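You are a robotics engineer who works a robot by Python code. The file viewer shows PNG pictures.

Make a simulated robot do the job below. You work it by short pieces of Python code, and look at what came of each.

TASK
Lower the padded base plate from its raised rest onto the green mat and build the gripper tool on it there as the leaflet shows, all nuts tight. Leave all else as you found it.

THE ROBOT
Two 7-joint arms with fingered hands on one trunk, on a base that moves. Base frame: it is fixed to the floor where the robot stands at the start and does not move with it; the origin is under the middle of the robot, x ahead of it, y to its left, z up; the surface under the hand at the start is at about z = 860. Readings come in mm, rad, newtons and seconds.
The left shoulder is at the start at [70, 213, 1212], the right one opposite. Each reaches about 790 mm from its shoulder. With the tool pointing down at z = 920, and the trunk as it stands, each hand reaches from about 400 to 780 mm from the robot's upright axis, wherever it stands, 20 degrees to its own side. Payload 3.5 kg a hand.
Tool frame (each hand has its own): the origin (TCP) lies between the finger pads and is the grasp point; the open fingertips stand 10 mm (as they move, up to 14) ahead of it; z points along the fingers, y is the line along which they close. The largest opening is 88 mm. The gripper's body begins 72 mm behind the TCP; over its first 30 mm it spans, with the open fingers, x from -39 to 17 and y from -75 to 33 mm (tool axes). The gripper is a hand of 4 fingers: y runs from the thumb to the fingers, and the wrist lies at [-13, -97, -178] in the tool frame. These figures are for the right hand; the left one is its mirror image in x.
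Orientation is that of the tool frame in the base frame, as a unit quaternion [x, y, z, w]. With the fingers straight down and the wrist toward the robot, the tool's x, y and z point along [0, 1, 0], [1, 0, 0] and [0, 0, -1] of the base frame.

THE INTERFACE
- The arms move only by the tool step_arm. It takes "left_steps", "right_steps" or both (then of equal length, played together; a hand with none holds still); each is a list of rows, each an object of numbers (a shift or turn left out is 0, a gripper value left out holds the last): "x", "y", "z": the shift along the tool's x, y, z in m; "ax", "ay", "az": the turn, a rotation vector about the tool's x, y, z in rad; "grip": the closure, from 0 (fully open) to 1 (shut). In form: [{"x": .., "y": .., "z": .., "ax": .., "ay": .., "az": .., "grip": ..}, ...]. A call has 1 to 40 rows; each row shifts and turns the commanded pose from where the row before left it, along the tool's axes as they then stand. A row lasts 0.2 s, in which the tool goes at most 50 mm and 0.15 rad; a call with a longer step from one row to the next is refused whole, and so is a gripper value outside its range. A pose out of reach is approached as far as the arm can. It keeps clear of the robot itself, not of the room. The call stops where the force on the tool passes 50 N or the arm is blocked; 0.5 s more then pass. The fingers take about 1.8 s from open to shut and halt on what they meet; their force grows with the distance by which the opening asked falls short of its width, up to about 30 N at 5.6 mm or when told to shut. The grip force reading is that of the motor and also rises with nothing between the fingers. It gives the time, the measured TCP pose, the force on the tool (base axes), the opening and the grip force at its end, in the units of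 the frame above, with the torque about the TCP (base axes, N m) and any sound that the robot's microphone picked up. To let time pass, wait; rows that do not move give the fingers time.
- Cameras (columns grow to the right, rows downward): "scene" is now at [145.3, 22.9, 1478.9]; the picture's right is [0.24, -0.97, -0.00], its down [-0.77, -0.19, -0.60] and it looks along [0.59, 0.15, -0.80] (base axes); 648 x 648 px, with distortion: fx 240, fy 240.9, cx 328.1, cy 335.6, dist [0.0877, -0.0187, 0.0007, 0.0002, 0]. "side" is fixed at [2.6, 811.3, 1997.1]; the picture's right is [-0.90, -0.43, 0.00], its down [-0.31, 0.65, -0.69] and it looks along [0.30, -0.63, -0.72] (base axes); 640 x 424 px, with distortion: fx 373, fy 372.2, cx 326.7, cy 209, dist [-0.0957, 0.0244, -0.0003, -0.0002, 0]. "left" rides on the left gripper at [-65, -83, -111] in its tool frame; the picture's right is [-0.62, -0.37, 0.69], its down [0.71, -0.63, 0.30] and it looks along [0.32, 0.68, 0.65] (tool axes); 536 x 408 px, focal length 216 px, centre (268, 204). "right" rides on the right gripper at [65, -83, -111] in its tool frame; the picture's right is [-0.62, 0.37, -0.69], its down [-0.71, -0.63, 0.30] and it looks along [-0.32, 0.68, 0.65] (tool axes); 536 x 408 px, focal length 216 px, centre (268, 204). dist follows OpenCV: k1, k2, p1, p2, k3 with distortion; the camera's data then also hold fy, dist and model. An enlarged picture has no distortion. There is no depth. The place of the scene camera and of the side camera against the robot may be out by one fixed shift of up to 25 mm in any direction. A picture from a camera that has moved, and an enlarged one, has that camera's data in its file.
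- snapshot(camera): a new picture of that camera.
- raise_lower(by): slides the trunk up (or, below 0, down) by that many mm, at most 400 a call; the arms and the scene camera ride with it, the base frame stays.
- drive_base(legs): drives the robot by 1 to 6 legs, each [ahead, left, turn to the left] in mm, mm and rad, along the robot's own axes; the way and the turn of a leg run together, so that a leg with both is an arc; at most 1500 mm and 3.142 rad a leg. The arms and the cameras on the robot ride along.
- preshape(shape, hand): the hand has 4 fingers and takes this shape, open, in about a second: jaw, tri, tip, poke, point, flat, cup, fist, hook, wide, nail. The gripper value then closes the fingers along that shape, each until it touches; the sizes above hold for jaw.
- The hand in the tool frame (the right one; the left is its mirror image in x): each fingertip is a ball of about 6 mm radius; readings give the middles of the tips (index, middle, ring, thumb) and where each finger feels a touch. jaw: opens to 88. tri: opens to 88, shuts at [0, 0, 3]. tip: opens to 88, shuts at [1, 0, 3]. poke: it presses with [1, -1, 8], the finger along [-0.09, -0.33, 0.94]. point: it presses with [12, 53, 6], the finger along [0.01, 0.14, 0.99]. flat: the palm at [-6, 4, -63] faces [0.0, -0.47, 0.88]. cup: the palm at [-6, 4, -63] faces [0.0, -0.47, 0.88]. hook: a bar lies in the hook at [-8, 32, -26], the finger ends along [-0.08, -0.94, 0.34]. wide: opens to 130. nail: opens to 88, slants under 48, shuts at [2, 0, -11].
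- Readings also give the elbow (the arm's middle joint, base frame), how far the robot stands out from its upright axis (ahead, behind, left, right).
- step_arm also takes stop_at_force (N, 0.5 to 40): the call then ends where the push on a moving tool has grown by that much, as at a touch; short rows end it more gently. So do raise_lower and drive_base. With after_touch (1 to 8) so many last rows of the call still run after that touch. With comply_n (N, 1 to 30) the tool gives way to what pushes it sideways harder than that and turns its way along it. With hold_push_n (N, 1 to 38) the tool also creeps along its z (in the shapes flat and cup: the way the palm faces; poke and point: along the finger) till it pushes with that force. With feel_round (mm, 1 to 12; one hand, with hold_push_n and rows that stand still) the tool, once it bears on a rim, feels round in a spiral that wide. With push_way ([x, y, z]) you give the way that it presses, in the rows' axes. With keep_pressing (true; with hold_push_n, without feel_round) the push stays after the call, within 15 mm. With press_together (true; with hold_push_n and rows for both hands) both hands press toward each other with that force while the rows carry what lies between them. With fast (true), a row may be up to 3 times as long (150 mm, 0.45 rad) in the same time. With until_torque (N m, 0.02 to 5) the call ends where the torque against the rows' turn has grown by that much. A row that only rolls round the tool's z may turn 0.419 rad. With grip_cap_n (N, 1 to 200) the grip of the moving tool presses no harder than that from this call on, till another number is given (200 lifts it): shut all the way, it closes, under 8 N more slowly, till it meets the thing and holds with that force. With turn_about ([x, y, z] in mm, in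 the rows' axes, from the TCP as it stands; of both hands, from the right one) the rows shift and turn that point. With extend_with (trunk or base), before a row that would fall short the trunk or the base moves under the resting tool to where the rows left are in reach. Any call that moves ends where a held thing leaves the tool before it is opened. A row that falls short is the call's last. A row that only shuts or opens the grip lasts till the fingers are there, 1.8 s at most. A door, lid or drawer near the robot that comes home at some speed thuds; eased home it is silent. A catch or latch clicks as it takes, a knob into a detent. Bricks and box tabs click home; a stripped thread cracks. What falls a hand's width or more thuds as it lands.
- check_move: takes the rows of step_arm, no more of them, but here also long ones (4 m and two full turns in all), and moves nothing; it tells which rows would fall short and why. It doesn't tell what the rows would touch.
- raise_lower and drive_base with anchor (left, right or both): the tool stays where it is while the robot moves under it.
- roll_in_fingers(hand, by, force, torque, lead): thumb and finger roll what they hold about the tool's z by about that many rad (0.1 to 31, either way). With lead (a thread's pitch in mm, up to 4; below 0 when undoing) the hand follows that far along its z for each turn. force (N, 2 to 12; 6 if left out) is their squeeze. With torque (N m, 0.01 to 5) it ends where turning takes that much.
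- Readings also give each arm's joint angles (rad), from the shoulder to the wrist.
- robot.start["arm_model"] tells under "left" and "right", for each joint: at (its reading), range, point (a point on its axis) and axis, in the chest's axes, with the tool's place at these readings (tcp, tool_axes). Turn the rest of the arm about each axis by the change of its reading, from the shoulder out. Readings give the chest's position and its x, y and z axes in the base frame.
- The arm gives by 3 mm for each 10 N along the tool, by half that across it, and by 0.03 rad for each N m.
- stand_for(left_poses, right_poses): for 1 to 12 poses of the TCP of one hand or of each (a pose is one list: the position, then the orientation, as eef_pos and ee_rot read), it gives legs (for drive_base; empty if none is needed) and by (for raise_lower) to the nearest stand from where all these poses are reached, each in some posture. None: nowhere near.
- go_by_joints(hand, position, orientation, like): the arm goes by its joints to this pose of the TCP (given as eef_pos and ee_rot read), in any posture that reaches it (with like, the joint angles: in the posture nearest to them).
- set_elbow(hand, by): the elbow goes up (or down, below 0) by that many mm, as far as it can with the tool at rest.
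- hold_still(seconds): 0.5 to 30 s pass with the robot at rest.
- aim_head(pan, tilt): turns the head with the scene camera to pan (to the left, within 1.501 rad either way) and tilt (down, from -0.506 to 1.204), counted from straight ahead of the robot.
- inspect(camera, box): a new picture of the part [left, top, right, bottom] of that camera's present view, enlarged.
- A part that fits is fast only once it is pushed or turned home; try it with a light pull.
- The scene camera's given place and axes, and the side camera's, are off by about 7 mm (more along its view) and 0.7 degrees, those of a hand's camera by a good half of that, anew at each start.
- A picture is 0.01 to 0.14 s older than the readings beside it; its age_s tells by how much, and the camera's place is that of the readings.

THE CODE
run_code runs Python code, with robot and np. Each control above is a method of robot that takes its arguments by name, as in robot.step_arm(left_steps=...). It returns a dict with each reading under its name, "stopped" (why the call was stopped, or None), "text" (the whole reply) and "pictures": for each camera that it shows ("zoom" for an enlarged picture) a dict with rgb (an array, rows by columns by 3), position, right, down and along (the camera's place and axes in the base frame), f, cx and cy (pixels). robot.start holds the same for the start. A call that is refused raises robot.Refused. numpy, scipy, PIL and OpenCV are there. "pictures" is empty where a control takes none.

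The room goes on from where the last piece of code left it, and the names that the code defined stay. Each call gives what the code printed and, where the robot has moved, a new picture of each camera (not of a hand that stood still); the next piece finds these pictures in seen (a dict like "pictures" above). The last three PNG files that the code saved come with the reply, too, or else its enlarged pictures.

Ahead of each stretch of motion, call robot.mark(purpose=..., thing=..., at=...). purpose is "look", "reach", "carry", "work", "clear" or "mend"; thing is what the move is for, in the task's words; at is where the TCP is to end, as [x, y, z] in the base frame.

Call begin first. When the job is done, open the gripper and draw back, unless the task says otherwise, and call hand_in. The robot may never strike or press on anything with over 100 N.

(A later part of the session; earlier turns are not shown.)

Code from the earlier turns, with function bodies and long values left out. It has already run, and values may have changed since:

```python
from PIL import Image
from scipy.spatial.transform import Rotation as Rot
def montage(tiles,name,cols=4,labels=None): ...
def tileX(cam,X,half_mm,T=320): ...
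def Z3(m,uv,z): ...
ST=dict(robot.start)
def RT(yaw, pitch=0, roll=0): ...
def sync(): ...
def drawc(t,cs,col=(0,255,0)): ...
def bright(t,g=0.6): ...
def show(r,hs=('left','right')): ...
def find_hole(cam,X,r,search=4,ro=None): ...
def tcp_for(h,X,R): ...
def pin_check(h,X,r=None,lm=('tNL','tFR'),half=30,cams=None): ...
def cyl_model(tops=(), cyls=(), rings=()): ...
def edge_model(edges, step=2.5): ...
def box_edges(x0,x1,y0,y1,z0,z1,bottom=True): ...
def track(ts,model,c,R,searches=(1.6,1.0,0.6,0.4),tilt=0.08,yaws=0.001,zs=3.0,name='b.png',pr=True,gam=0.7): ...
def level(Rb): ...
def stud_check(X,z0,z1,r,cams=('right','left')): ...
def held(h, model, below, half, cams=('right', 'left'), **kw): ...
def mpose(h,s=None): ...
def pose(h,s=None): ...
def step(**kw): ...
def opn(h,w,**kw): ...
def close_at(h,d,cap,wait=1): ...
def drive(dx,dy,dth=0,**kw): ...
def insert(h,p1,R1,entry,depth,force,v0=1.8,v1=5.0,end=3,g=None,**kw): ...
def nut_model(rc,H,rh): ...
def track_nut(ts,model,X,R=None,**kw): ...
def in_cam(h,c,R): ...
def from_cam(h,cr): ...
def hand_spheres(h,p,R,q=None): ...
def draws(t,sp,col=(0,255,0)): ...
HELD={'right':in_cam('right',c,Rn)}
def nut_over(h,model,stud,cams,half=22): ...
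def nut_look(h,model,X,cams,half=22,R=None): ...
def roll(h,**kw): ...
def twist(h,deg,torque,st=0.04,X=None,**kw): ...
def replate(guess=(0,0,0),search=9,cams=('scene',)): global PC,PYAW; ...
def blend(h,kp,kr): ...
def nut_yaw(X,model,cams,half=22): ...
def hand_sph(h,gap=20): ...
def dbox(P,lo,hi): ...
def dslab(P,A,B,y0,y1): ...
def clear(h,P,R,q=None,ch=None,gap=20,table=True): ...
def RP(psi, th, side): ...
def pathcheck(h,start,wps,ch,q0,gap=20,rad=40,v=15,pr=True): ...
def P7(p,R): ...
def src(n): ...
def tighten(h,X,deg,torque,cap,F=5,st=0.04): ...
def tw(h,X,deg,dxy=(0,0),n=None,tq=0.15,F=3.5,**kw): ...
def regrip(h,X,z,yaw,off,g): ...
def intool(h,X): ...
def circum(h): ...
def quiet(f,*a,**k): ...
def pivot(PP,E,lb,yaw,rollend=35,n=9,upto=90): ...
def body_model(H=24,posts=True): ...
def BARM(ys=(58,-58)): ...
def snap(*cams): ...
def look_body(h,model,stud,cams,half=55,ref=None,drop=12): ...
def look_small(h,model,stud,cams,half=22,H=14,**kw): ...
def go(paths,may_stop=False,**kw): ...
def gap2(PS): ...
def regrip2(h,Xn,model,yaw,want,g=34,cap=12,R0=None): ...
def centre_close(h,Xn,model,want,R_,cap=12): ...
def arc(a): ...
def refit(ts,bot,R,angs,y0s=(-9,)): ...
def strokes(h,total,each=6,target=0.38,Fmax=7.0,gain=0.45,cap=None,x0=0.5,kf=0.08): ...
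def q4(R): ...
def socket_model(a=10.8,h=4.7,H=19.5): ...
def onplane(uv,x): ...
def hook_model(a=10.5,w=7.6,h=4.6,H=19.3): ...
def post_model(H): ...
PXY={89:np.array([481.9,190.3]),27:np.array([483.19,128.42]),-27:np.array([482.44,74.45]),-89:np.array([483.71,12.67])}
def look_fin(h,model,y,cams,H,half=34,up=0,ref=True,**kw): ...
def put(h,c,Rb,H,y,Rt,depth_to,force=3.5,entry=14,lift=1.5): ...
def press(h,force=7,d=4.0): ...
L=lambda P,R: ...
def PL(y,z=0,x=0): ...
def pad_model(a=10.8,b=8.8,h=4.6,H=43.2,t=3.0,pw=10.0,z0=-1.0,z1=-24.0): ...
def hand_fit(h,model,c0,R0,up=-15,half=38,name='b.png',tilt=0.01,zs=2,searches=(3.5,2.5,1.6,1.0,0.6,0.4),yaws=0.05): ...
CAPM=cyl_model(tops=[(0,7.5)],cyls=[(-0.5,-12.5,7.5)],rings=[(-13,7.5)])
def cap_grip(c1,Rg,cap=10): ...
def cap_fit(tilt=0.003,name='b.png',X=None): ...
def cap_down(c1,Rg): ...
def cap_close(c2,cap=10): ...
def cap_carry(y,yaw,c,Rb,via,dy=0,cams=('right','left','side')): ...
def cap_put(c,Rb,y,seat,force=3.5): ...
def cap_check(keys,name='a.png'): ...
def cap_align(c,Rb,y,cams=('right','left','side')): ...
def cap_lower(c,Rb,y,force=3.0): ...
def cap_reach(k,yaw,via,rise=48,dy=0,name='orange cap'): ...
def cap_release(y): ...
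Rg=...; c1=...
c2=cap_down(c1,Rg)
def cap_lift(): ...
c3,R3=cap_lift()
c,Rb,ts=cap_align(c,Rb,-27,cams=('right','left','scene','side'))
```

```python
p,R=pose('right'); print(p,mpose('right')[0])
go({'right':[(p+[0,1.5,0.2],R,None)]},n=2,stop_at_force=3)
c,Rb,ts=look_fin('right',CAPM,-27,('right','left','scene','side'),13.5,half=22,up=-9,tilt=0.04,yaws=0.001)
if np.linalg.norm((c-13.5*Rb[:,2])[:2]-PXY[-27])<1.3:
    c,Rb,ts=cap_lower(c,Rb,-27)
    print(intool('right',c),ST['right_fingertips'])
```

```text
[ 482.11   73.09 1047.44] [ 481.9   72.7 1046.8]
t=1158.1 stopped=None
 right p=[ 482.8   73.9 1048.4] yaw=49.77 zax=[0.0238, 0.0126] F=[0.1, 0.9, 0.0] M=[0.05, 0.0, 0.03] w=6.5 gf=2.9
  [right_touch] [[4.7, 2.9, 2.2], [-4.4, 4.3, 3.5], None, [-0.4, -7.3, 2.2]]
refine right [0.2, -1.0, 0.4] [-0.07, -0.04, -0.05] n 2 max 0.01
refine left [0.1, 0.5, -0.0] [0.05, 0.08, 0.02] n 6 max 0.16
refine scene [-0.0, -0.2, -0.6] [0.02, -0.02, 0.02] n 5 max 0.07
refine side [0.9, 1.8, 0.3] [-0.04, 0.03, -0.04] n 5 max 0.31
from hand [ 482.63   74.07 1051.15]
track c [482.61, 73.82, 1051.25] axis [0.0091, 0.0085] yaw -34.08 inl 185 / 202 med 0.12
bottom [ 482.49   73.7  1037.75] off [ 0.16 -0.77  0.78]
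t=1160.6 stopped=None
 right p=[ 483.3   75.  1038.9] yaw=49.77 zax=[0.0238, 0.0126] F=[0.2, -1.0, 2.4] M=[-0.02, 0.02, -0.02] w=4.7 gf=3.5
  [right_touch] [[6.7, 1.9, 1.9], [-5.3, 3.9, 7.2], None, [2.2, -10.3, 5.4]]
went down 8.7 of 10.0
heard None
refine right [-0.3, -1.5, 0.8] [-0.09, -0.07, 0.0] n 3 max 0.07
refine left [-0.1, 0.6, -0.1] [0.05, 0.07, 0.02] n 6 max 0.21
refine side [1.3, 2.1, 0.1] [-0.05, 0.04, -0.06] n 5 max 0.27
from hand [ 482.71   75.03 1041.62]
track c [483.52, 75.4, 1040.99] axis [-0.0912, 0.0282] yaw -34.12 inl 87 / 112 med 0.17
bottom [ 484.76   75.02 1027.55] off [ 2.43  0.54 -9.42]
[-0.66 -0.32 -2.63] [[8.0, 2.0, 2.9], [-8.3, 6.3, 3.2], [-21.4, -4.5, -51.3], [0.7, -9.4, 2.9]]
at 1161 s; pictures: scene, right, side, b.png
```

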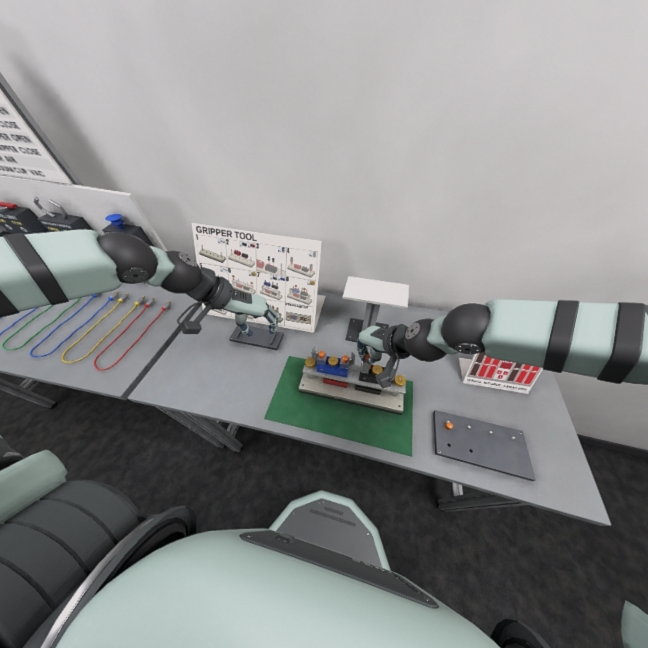

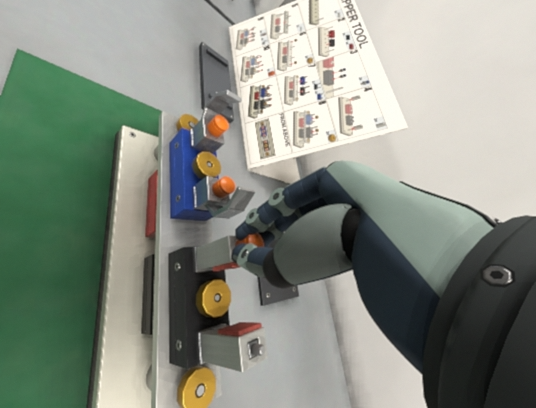

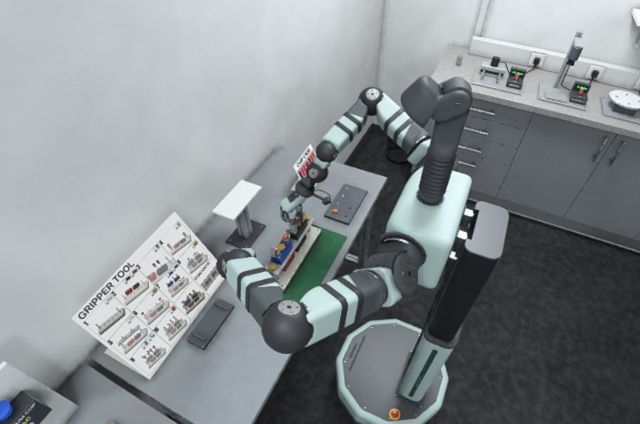

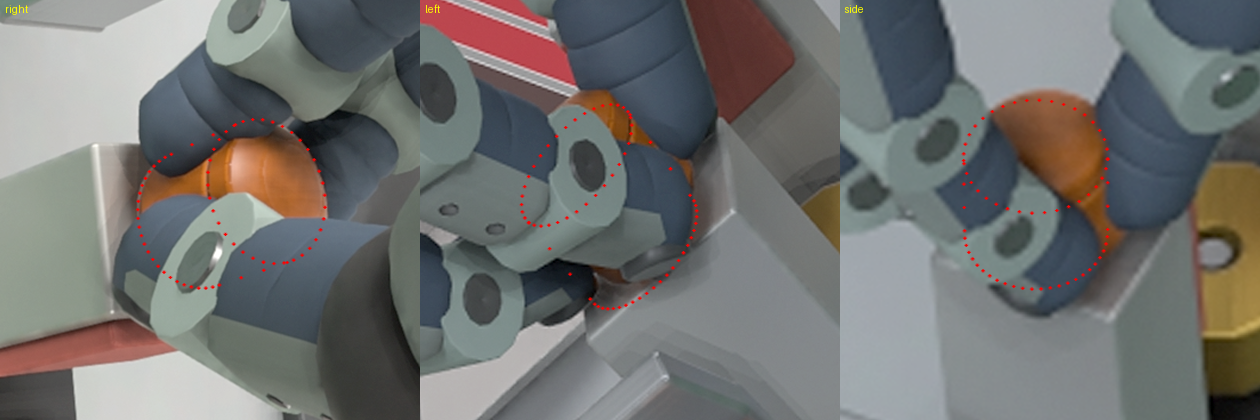

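```python
assert cap_release(-27)
c1,Rg=cap_reach(0,86,[(np.array([455,-70,1068.]),RT(70),None,60)],rise=34,dy=0,name='fourth orange cap')
cap_check([-27])
```

```text
[0.3, -0.6, -0.3] 28.7 None
track c [482.54, 74.2, 1041.84] axis [-0.001, -0.0158] yaw -0.00 inl 191 / 199 med 0.09
off [ 0.21 -0.28  0.07]
right ikerr 0.1 [1.75, 0.95, 0.64, 1.68, 0.29, -0.47, -2.25] {'tool': (6, 14, [482.0, 75.0, 1040.0]), 'table': (30, 11, [427.0, -164.0, 884.0])}
t=1166.5 stopped=None
 right p=[ 427.2 -164.4  899.8] yaw=85.99 zax=[0.0019, -0.0021] F=[0.8, -0.1, -0.2] M=[-0.03, 0.01, 0.04] w=27.3 gf=0.1
track c [426.27, -161.16, 885.96] axis [0.0004, 0.0002] yaw -0.00 inl 66 / 68 med 0.07
right in tool [ 0.7   0.03 12.88]
refine scene [0.2, -0.1, -0.2] [0.02, 0.01, 0.01] n 7 max 0.14
refine side [1.3, 2.2, 0.2] [-0.05, 0.04, -0.06] n 5 max 0.27
refine left [-0.9, 0.1, 0.5] [0.11, 0.14, -0.07] n 6 max 0.18
track c [482.44, 74.54, 1042.1] axis [-0.0043, -0.0082] yaw -0.00 inl 192 / 201 med 0.08
-27 off [0.12 0.06 0.32]
at 1166 s; pictures: scene, right, side, c.png, b.png, a.png
```

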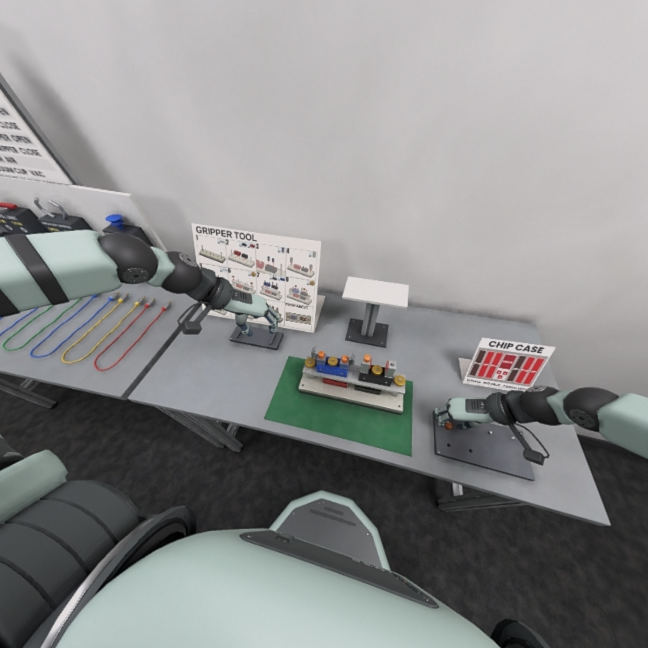

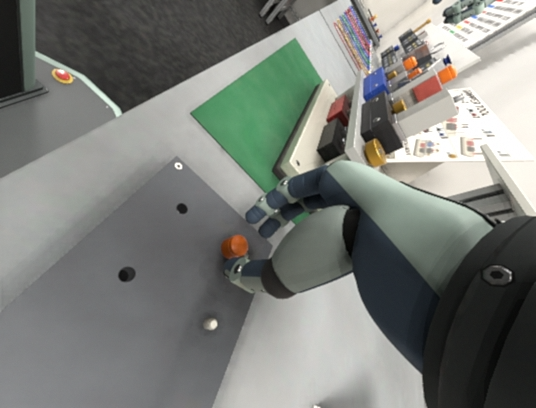

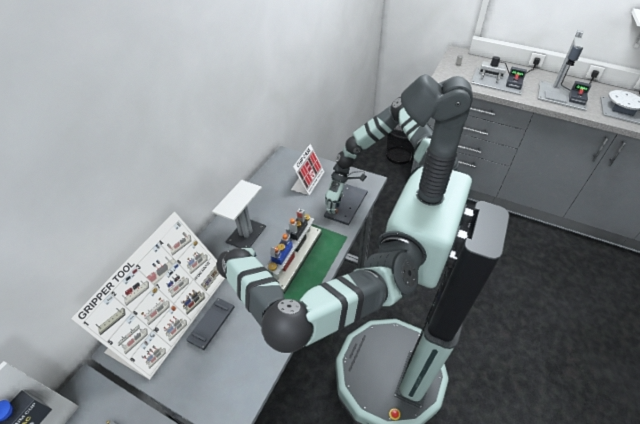

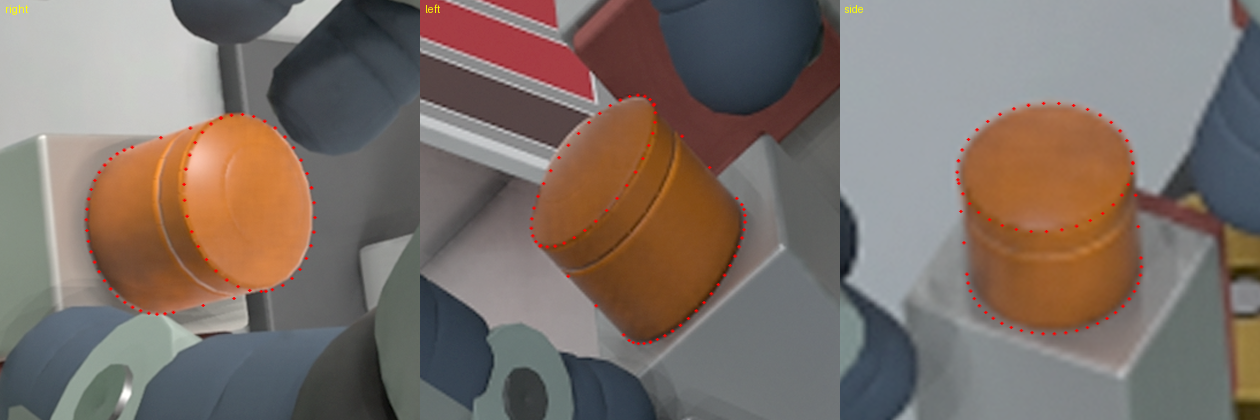

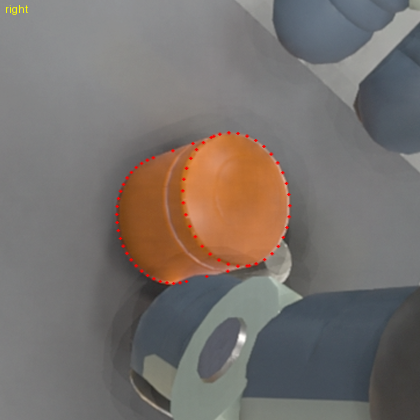

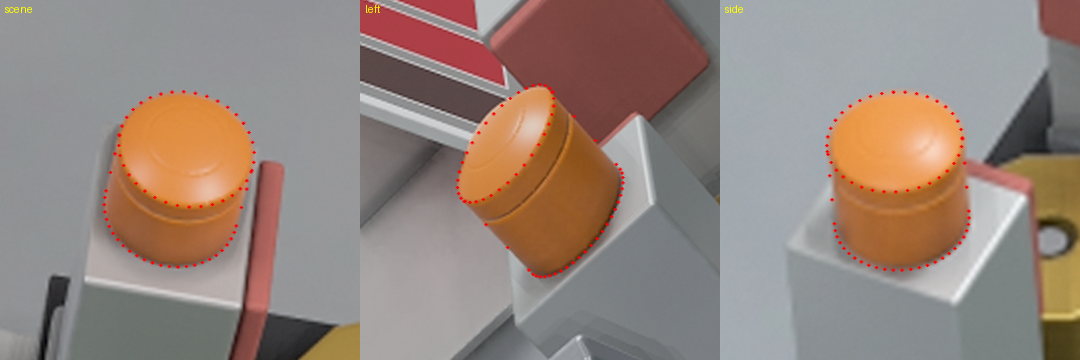

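```python
c2=cap_down(c1,Rg)
c3,R3=cap_close(c2,cap=3)
c3,R3=cap_lift()
```

```text
shift [ -0.89  -0.33 -15.28]
t=1167.7 stopped=None
 right p=[ 426.8 -163.3  885.8] yaw=85.99 zax=[-0.0001, -0.002] F=[0.4, -0.5, 0.2] M=[0.03, 0.02, 0.0] w=27.3 gf=0.1
track c [425.96, -161.18, 887.13] axis [0.0013, 0.0152] yaw -0.00 inl 64 / 68 med 0.06
right in tool [-0.35  0.14 -2.38]
t=1169.2 stopped=None
 right p=[ 426.9 -163.5  885.6] yaw=85.99 zax=[-0.0001, -0.002] F=[-0.7, 0.4, 0.4] M=[0.0, 0.01, -0.01] w=8.6 gf=2.6
  [right_mean force] [0.23, 0.17, 0.13]
  [right_touch] [[4.4, 3.9, 3.1], [-5.4, 6.0, 2.5], None, [-0.9, -6.5, 1.9]]
[[8.2, 7.6, 2.8], [-7.1, 11.0, 2.9], [-20.2, -6.6, -49.3], [-0.1, -13.0, 2.1]]
track c [427.65, -160.11, 886.08] axis [0.0447, 0.0319] yaw -0.04 inl 43 / 45 med 0.03
right in tool [-1.87  1.52 -1.48]
t=1170.2 stopped=None
 right p=[ 427.3 -164.6  899.9] yaw=85.99 zax=[-0.0001, -0.002] F=[0.0, 0.2, -0.2] M=[0.0, 0.04, -0.02] w=8.7 gf=3.1
  [right_touch] [[5.0, 3.6, 2.5], [-4.3, 6.7, 3.0], None, [-1.4, -6.6, 2.1]]
track c [429.32, -159.63, 900.66] axis [0.0639, 0.0635] yaw -0.12 inl 42 / 46 med 0.04
right in tool [-1.59  1.2  -1.96]
[[8.2, 7.6, 2.8], [-7.1, 11.0, 2.9], [-21.3, -5.6, -49.7], [-0.1, -13.0, 2.1]]
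at 1170 s; pictures: scene, right, side, b.png, c.png
```

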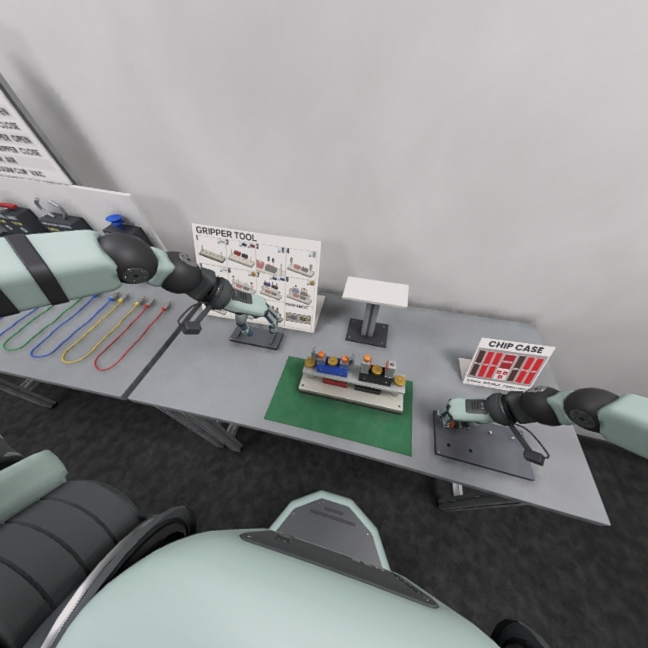

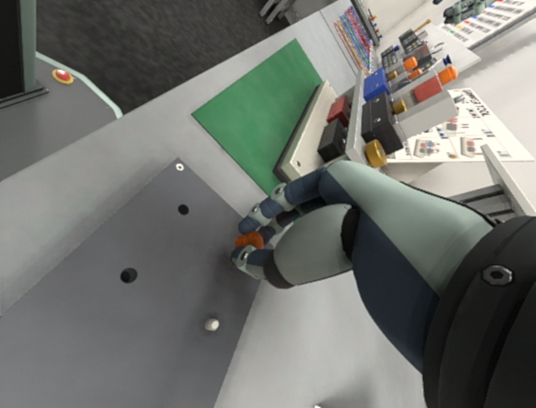

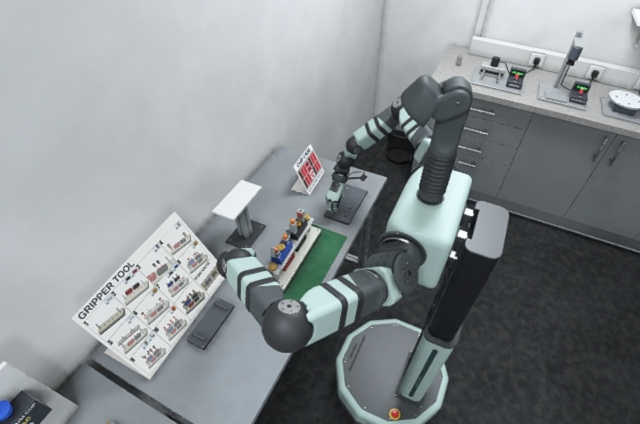

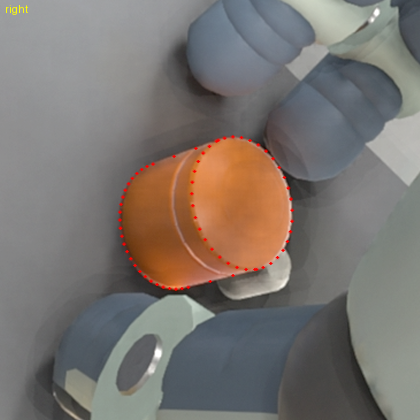

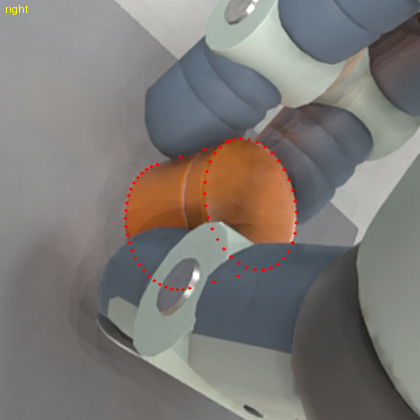

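```python
R3h=Rot.from_rotvec(Rot.from_matrix(R3).as_rotvec()*0.4).as_matrix()
p,R=pose('right')
c,Rb,ts=cap_carry(-89,55,c3+R@np.array([0.7,-0.7,-1.3]),R3h,[(np.array([455,-95,1072.]),RT(70),None,60)],dy=-3,cams=('right','left','scene','side'))
print(intool('right',c),ST['right_fingertips'],pose('right')[0])
```

```text
right ikerr 0.1 [2.05, 0.65, 0.95, 2.01, 0.51, 0.04, -1.2] {'tool': (7, 10, [483.0, 13.0, 1051.0])}
t=1174.2 stopped=None
 right p=[ 482.9   12.8 1051.4] yaw=55.32 zax=[0.0251, 0.0131] F=[-0.3, 0.1, -0.8] M=[0.03, 0.0, -0.03] w=7.5 gf=2.7
  [right_touch] [[5.1, 5.0, 3.3], [-5.3, 5.6, 3.2], None, [0.7, -6.7, 2.1]]
refine right [-0.8, 0.1, -1.0] [-0.05, 0.06, 0.05] n 2 max 0.01
refine left [0.2, 0.5, -0.4] [0.11, 0.16, -0.09] n 6 max 0.19
refine scene [0.3, -0.1, -0.3] [0.01, 0.01, 0.01] n 7 max 0.23
refine side [1.2, 1.7, 0.5] [-0.03, 0.04, -0.05] n 5 max 0.31
from hand [ 485.21   13.1  1052.96]
track c [483.87, 12.91, 1053.86] axis [-0.0007, 0.055] yaw -30.64 inl 170 / 193 med 0.12
bottom [ 483.88   12.2  1040.88] off [ 0.06 -0.33  3.93]
[-0.62  0.29 -2.89] [[7.6, 8.2, 4.8], [-6.8, 10.6, 3.2], [-20.4, -4.1, -50.5], [-0.1, -13.0, 2.1]] [ 482.96   12.74 1051.28]
at 1174 s; pictures: scene, right, side, b.png
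```

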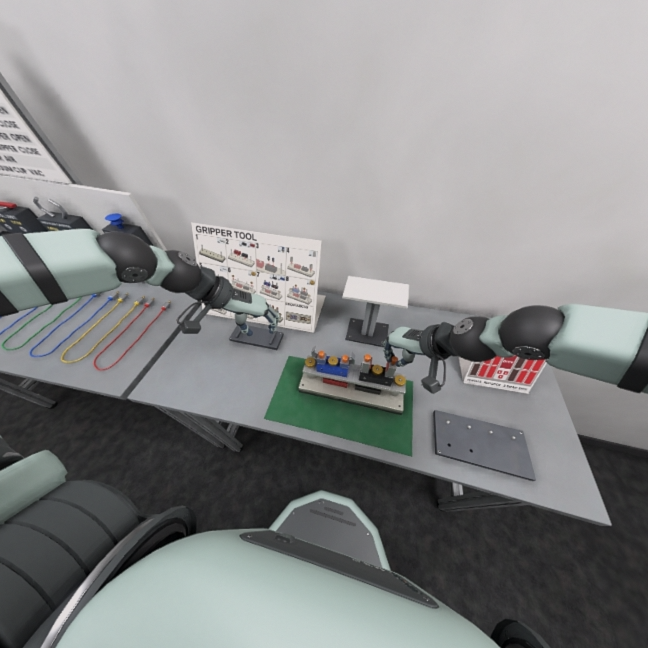

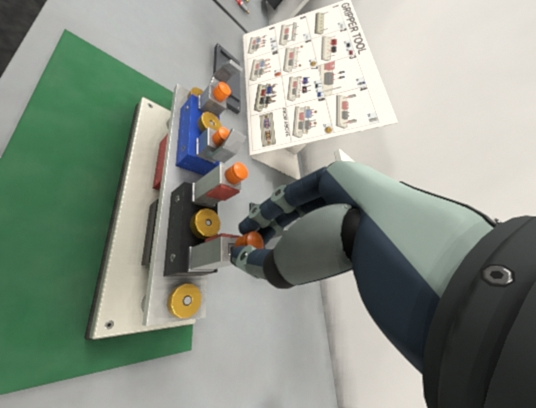

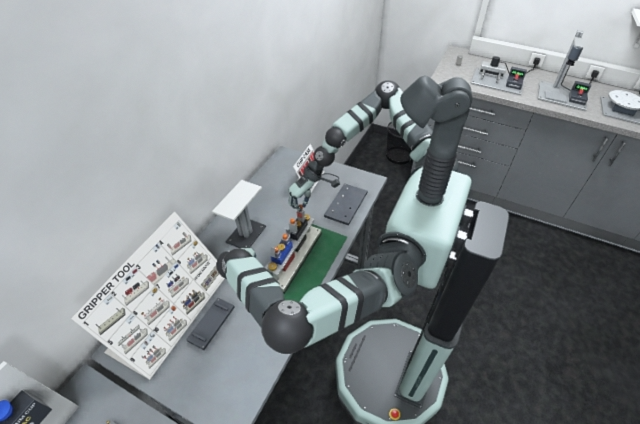

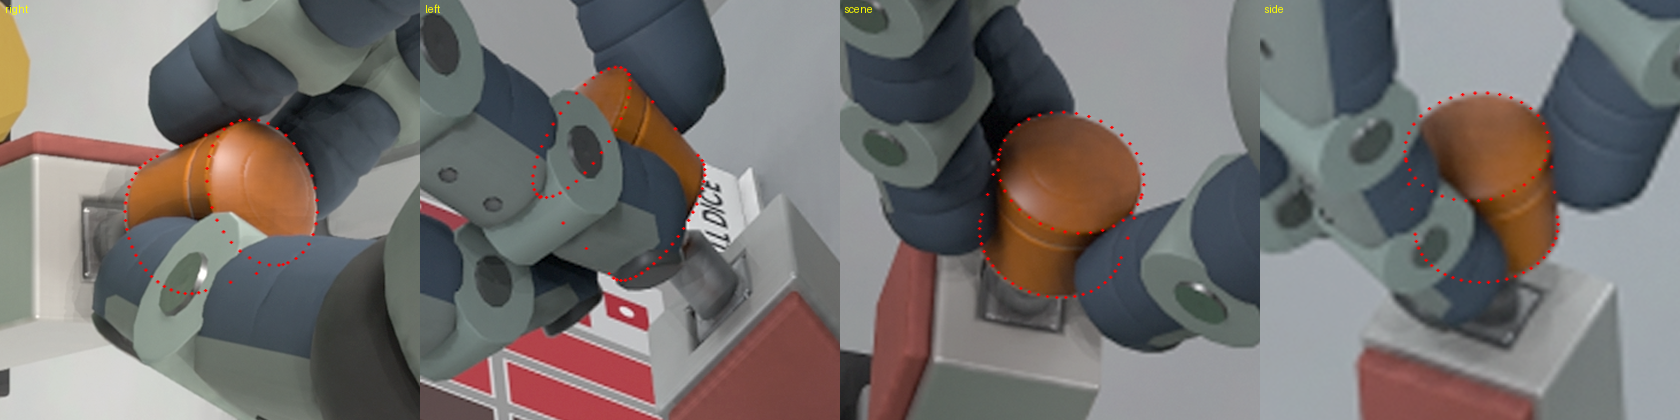

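```python
c,Rb,ts=cap_lower(c,Rb,-89)
print(intool('right',c),ST['right_fingertips'])
assert c[2]<1044.5
print(cap_release(-89))
```

```text
t=1176.7 stopped=None
 right p=[ 482.3   12.  1038.3] yaw=55.35 zax=[0.0231, 0.0137] F=[-1.0, -0.2, 1.3] M=[-0.02, 0.04, 0.0] w=6.5 gf=3.9
  [right_touch] [[5.0, 4.3, 2.9], [-5.2, 6.0, 1.9], None, [0.6, -6.9, 3.5]]
went down 12.6 of 12.6
heard None
refine right [0.1, -0.9, -0.5] [-0.11, -0.0, 0.07] n 2 max 0.02
refine left [0.2, 0.6, -0.3] [0.12, 0.16, -0.1] n 6 max 0.17
refine side [1.4, 1.7, 1.0] [-0.02, 0.06, -0.05] n 5 max 0.3
from hand [ 484.18   13.32 1041.31]
track c [484.72, 13.31, 1040.92] axis [-0.1266, 0.0142] yaw -31.08 inl 87 / 108 med 0.16
bottom [ 486.43   13.11 1027.53] off [ 2.61  0.59 -9.42]
[-1.06  0.59 -2.47] [[8.2, 5.1, 2.7], [-6.9, 8.7, 2.8], [-20.4, -4.1, -50.5], [1.2, -8.4, 1.6]]
[-0.1, 0.2, -0.4] 27.7 None
track c [484.02, 12.81, 1042.2] axis [-0.0045, -0.0019] yaw -0.00 inl 184 / 195 med 0.09
off [0.21 0.28 0.45]
True
at 1178 s; pictures: scene, right, side, b.png, c.png
```

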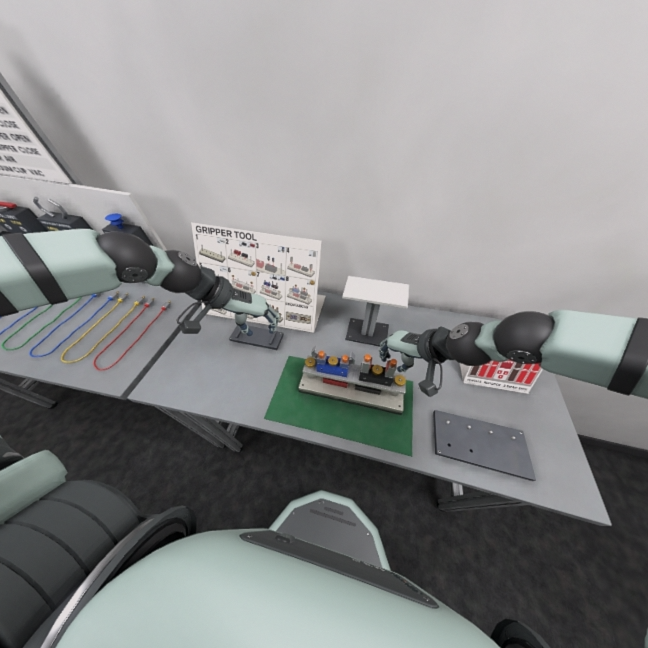

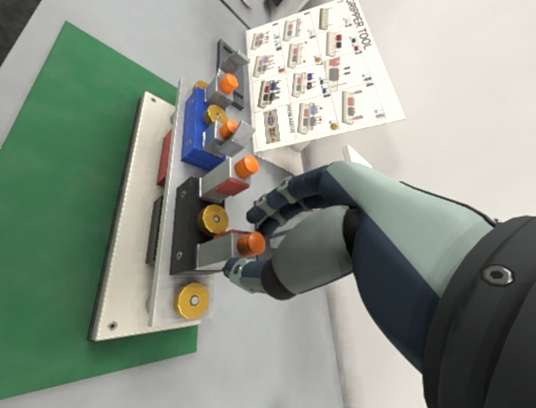

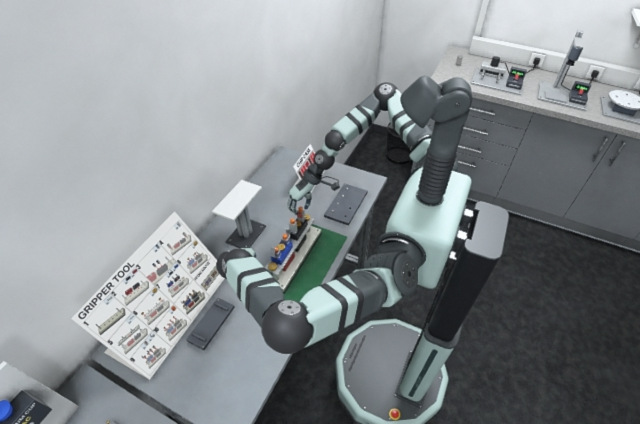

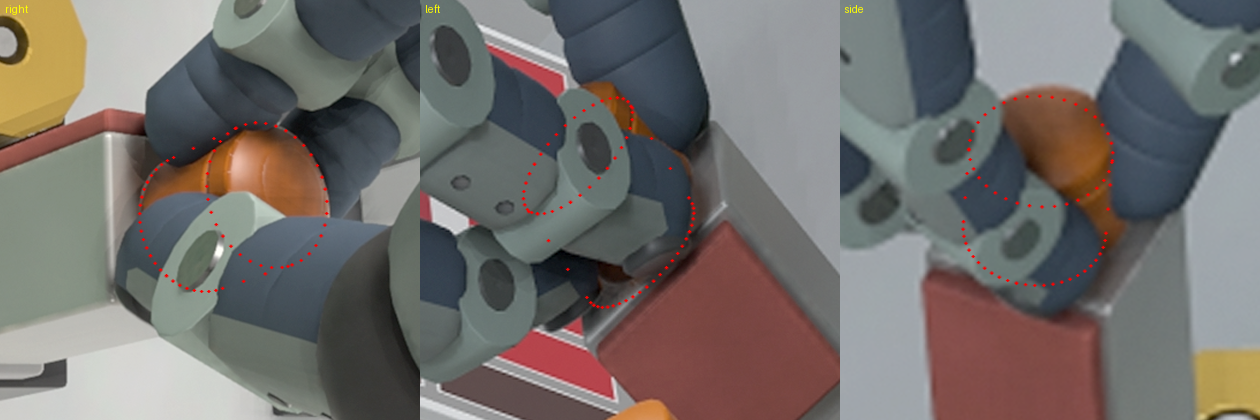

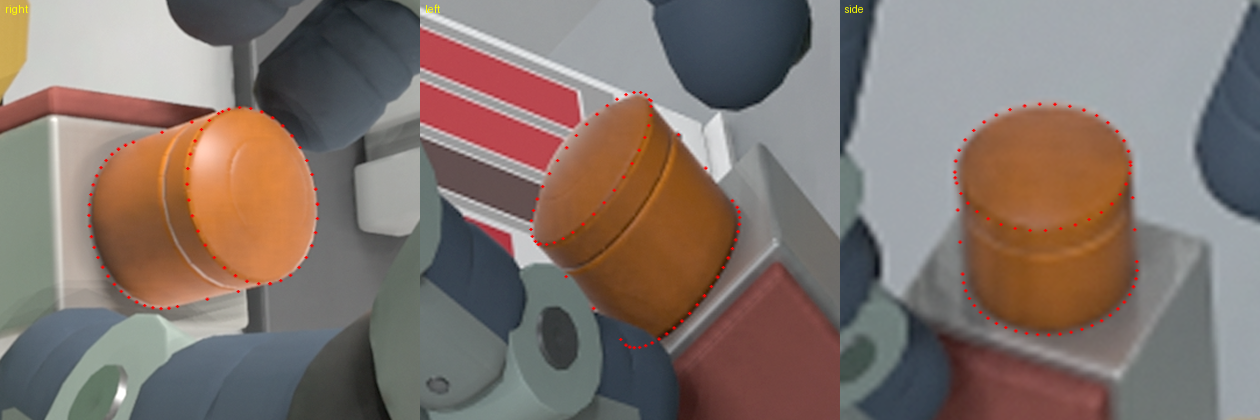

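```python
p,R=pose('right'); pl_,Rl_=pose('left')
PEND=np.array([440,-180,1105.])
wr=[(p+[0,0,40],R,None,14),(PEND,RT(50),0.0)]
wl=[(pl_+[-12,12,10],Rl_,None,5),(pl_+[-35,35,25],Rl_,0.0)]
robot.mark(purpose='clear',thing='finished gripper tool',at=PEND.tolist())
go({'right':wr,'left':wl},v=26,w=0.1,grip_cap_n=200)
sync(); cap_check([89,27,-27,-89],name='c.png')
X=PL(0,75,0)
montage([bright(tileX('scene',X,175,900),0.85),bright(tileX('side',X,175,900),0.85)],'a.png',cols=2)
r=robot.inspect(camera='scene',box=[190,222,325,335]); Image.fromarray(r['pictures']['zoom']['rgb']).resize((1296,1296),Image.LANCZOS).save('b.png')
print(ST['left_grip_width'],ST['right_grip_width'])
```

```text
t=1182.1 stopped=None
 right p=[ 439.9 -179.4 1104.3] yaw=50.01 zax=[-0.0019, 0.0007] F=[0.0, 0.2, -0.2] M=[0.0, 0.01, -0.04] w=87.1 gf=0.0
 left p=[ 434.9  369.5 1108.4] yaw=-61.87 zax=[0.001, -0.0039] F=[0.3, -0.5, 0.4] M=[0.02, -0.01, -0.02] w=82.9 gf=0.1
refine scene [0.2, -0.1, -0.3] [0.02, 0.0, 0.01] n 7 max 0.17
refine side [1.3, 1.7, 0.6] [-0.02, 0.05, -0.06] n 5 max 0.29
refine left [-0.3, -0.3, 1.2] [0.12, 0.18, -0.09] n 6 max 0.19
track c [482.08, 190.45, 1018.02] axis [0.0015, -0.0058] yaw 0.00 inl 149 / 161 med 0.10
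89 off [0.56 0.12 0.3 ]
track c [483.34, 128.29, 1017.96] axis [-0.0042, -0.0151] yaw -0.00 inl 193 / 201 med 0.10
27 off [ 0.19 -0.18  0.35]
track c [482.47, 74.53, 1042.04] axis [-0.0042, -0.0063] yaw -0.00 inl 190 / 204 med 0.10
-27 off [0.14 0.05 0.26]
track c [484.05, 12.76, 1042.14] axis [-0.0073, -0.0047] yaw -0.00 inl 198 / 203 med 0.09
-89 off [0.24 0.23 0.4 ]
82.9 87.1
at 1182 s; pictures: scene, right, left, side, c.png, a.png, b.png
```

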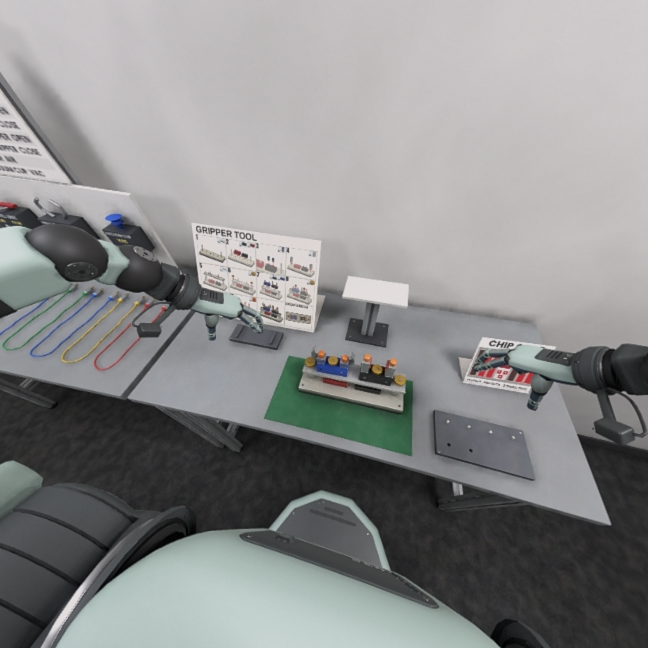

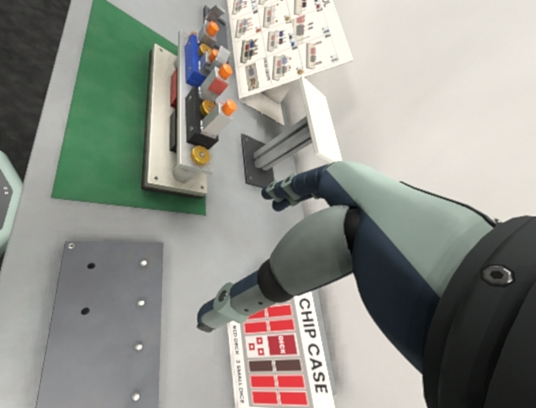

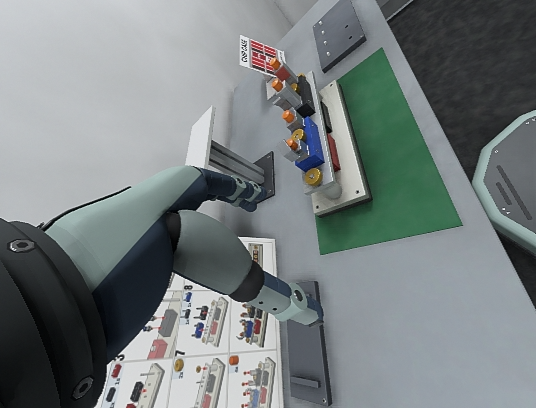

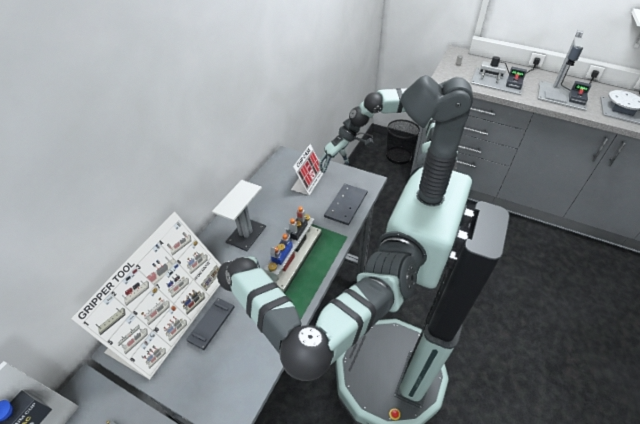

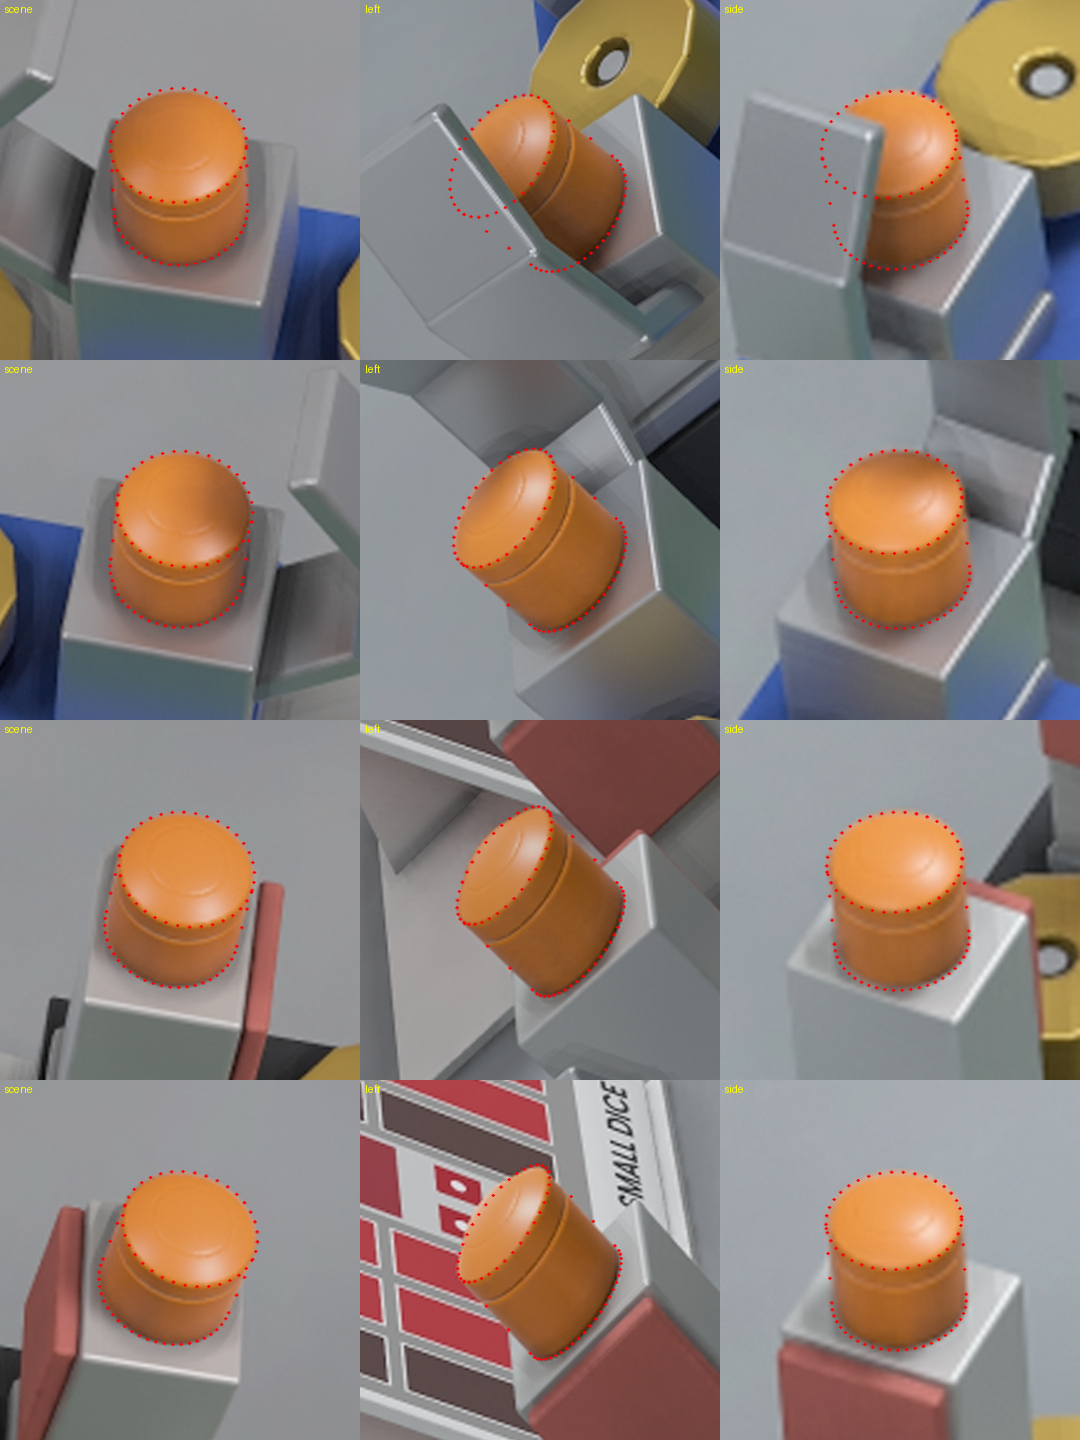

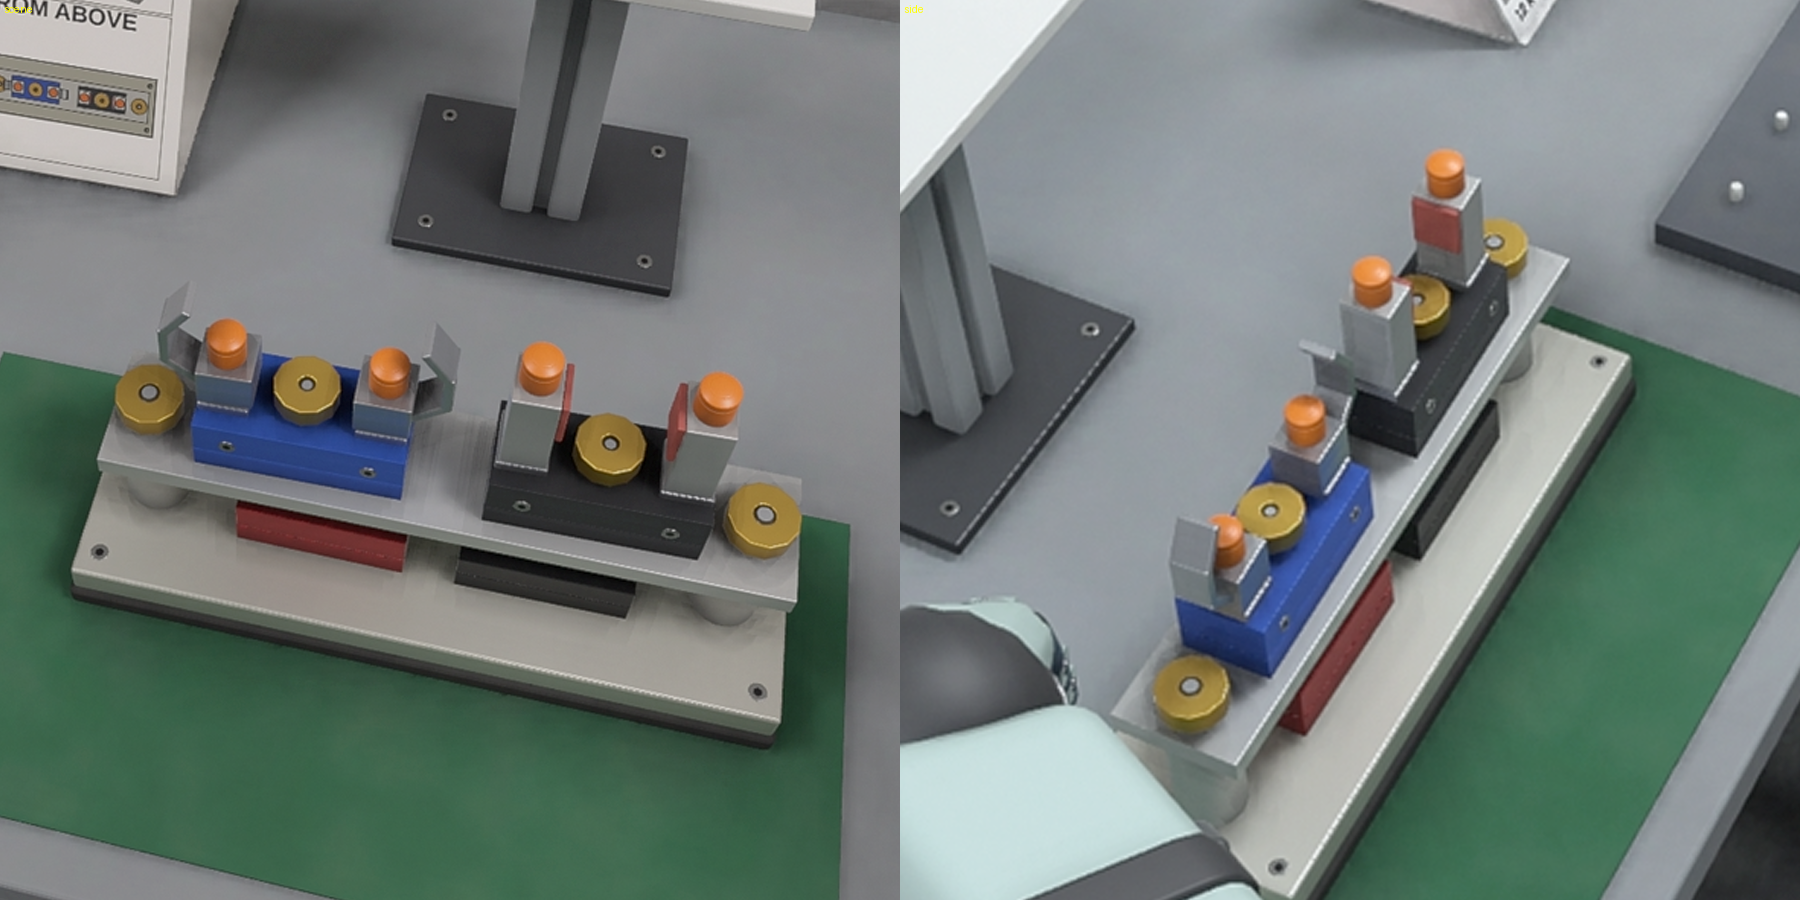

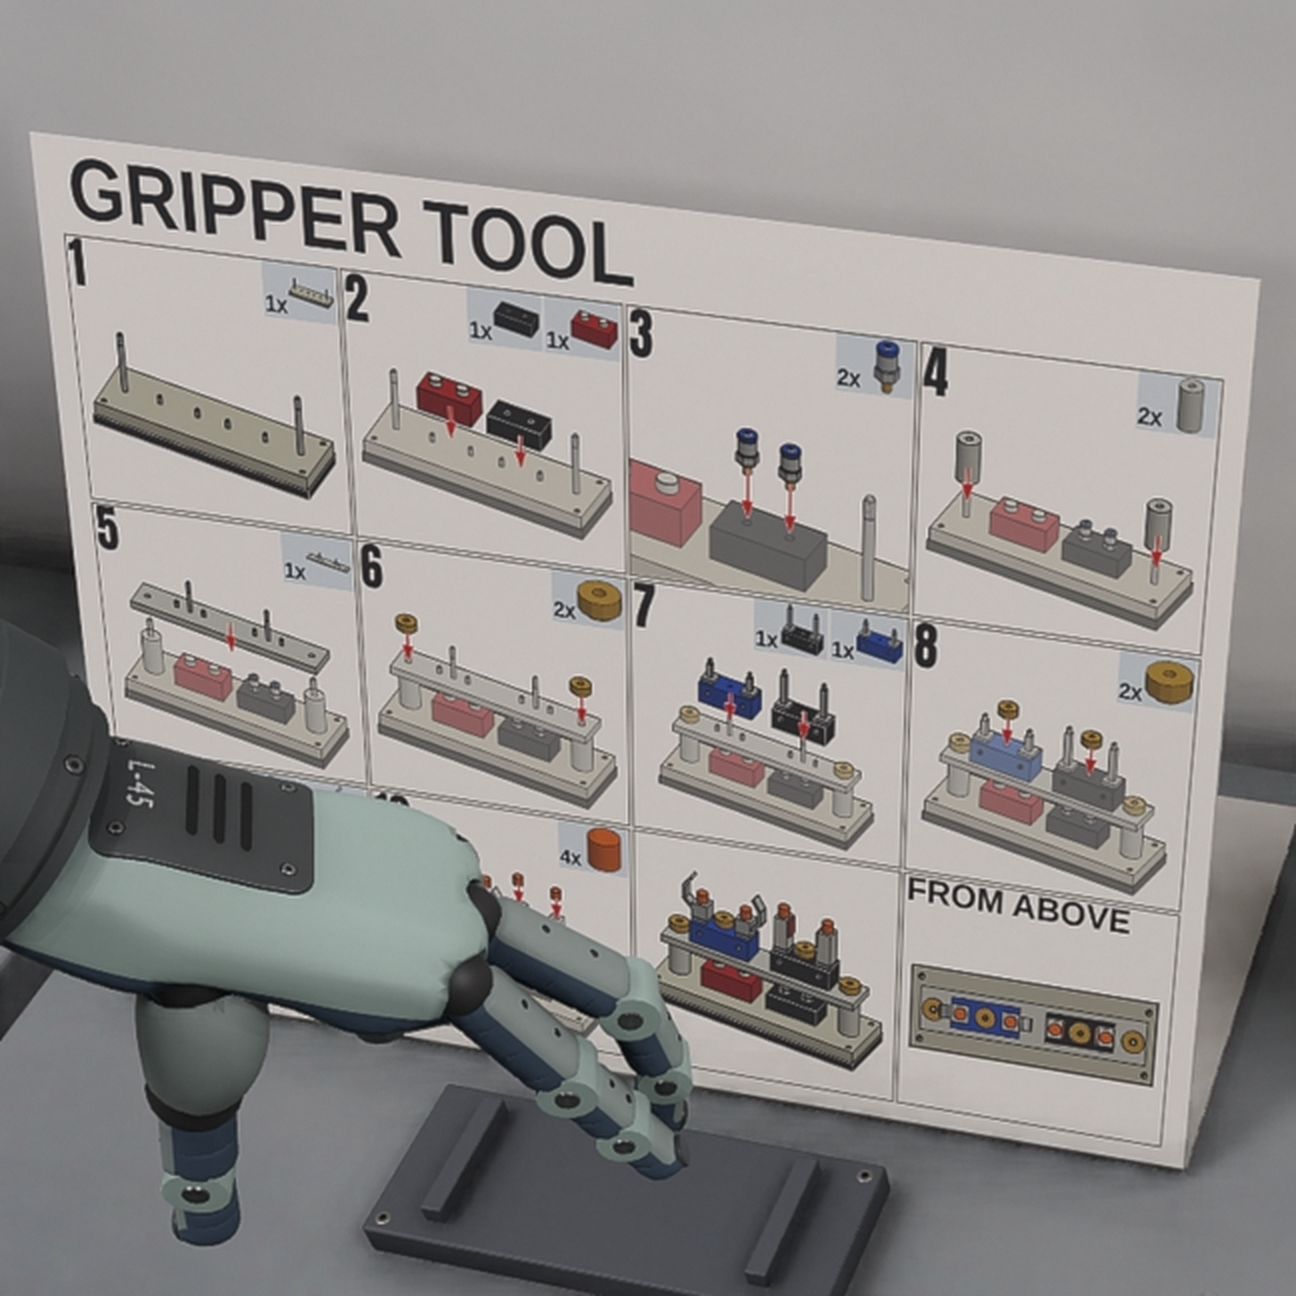

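```python
m='a.png'
for uv in [(850,523),(4,352),(838,895)]: print('mat',Z3(m,uv,861.5).round(1))
print('plate corners',[PL(y,-28,x).round(1).tolist() for x in (-53,53) for y in (-151,151)])
ts=[bright(tileX(c_,X,h_,480),0.6) for c_,X,h_ in [('right',PL(-50,35,0),55),('left',PL(0,35,0),90),('side',PL(-50,35,0),55),('right',PL(-120,75,0),30),('left',PL(120,75,0),30),('right',PL(-150,-20,45),45)]]
montage(ts,'c.png',cols=3)
```

```text
mat [545.8 -78.2 861.5]
mat [545.5 321.3 861.5]
mat [381.5 -77.5 861.5]
plate corners [[430.8, -49.6, 862.0], [428.9, 252.4, 862.0], [536.8, -48.9, 862.0], [534.9, 253.1, 862.0]]
at 1182 s; pictures: c.png
```

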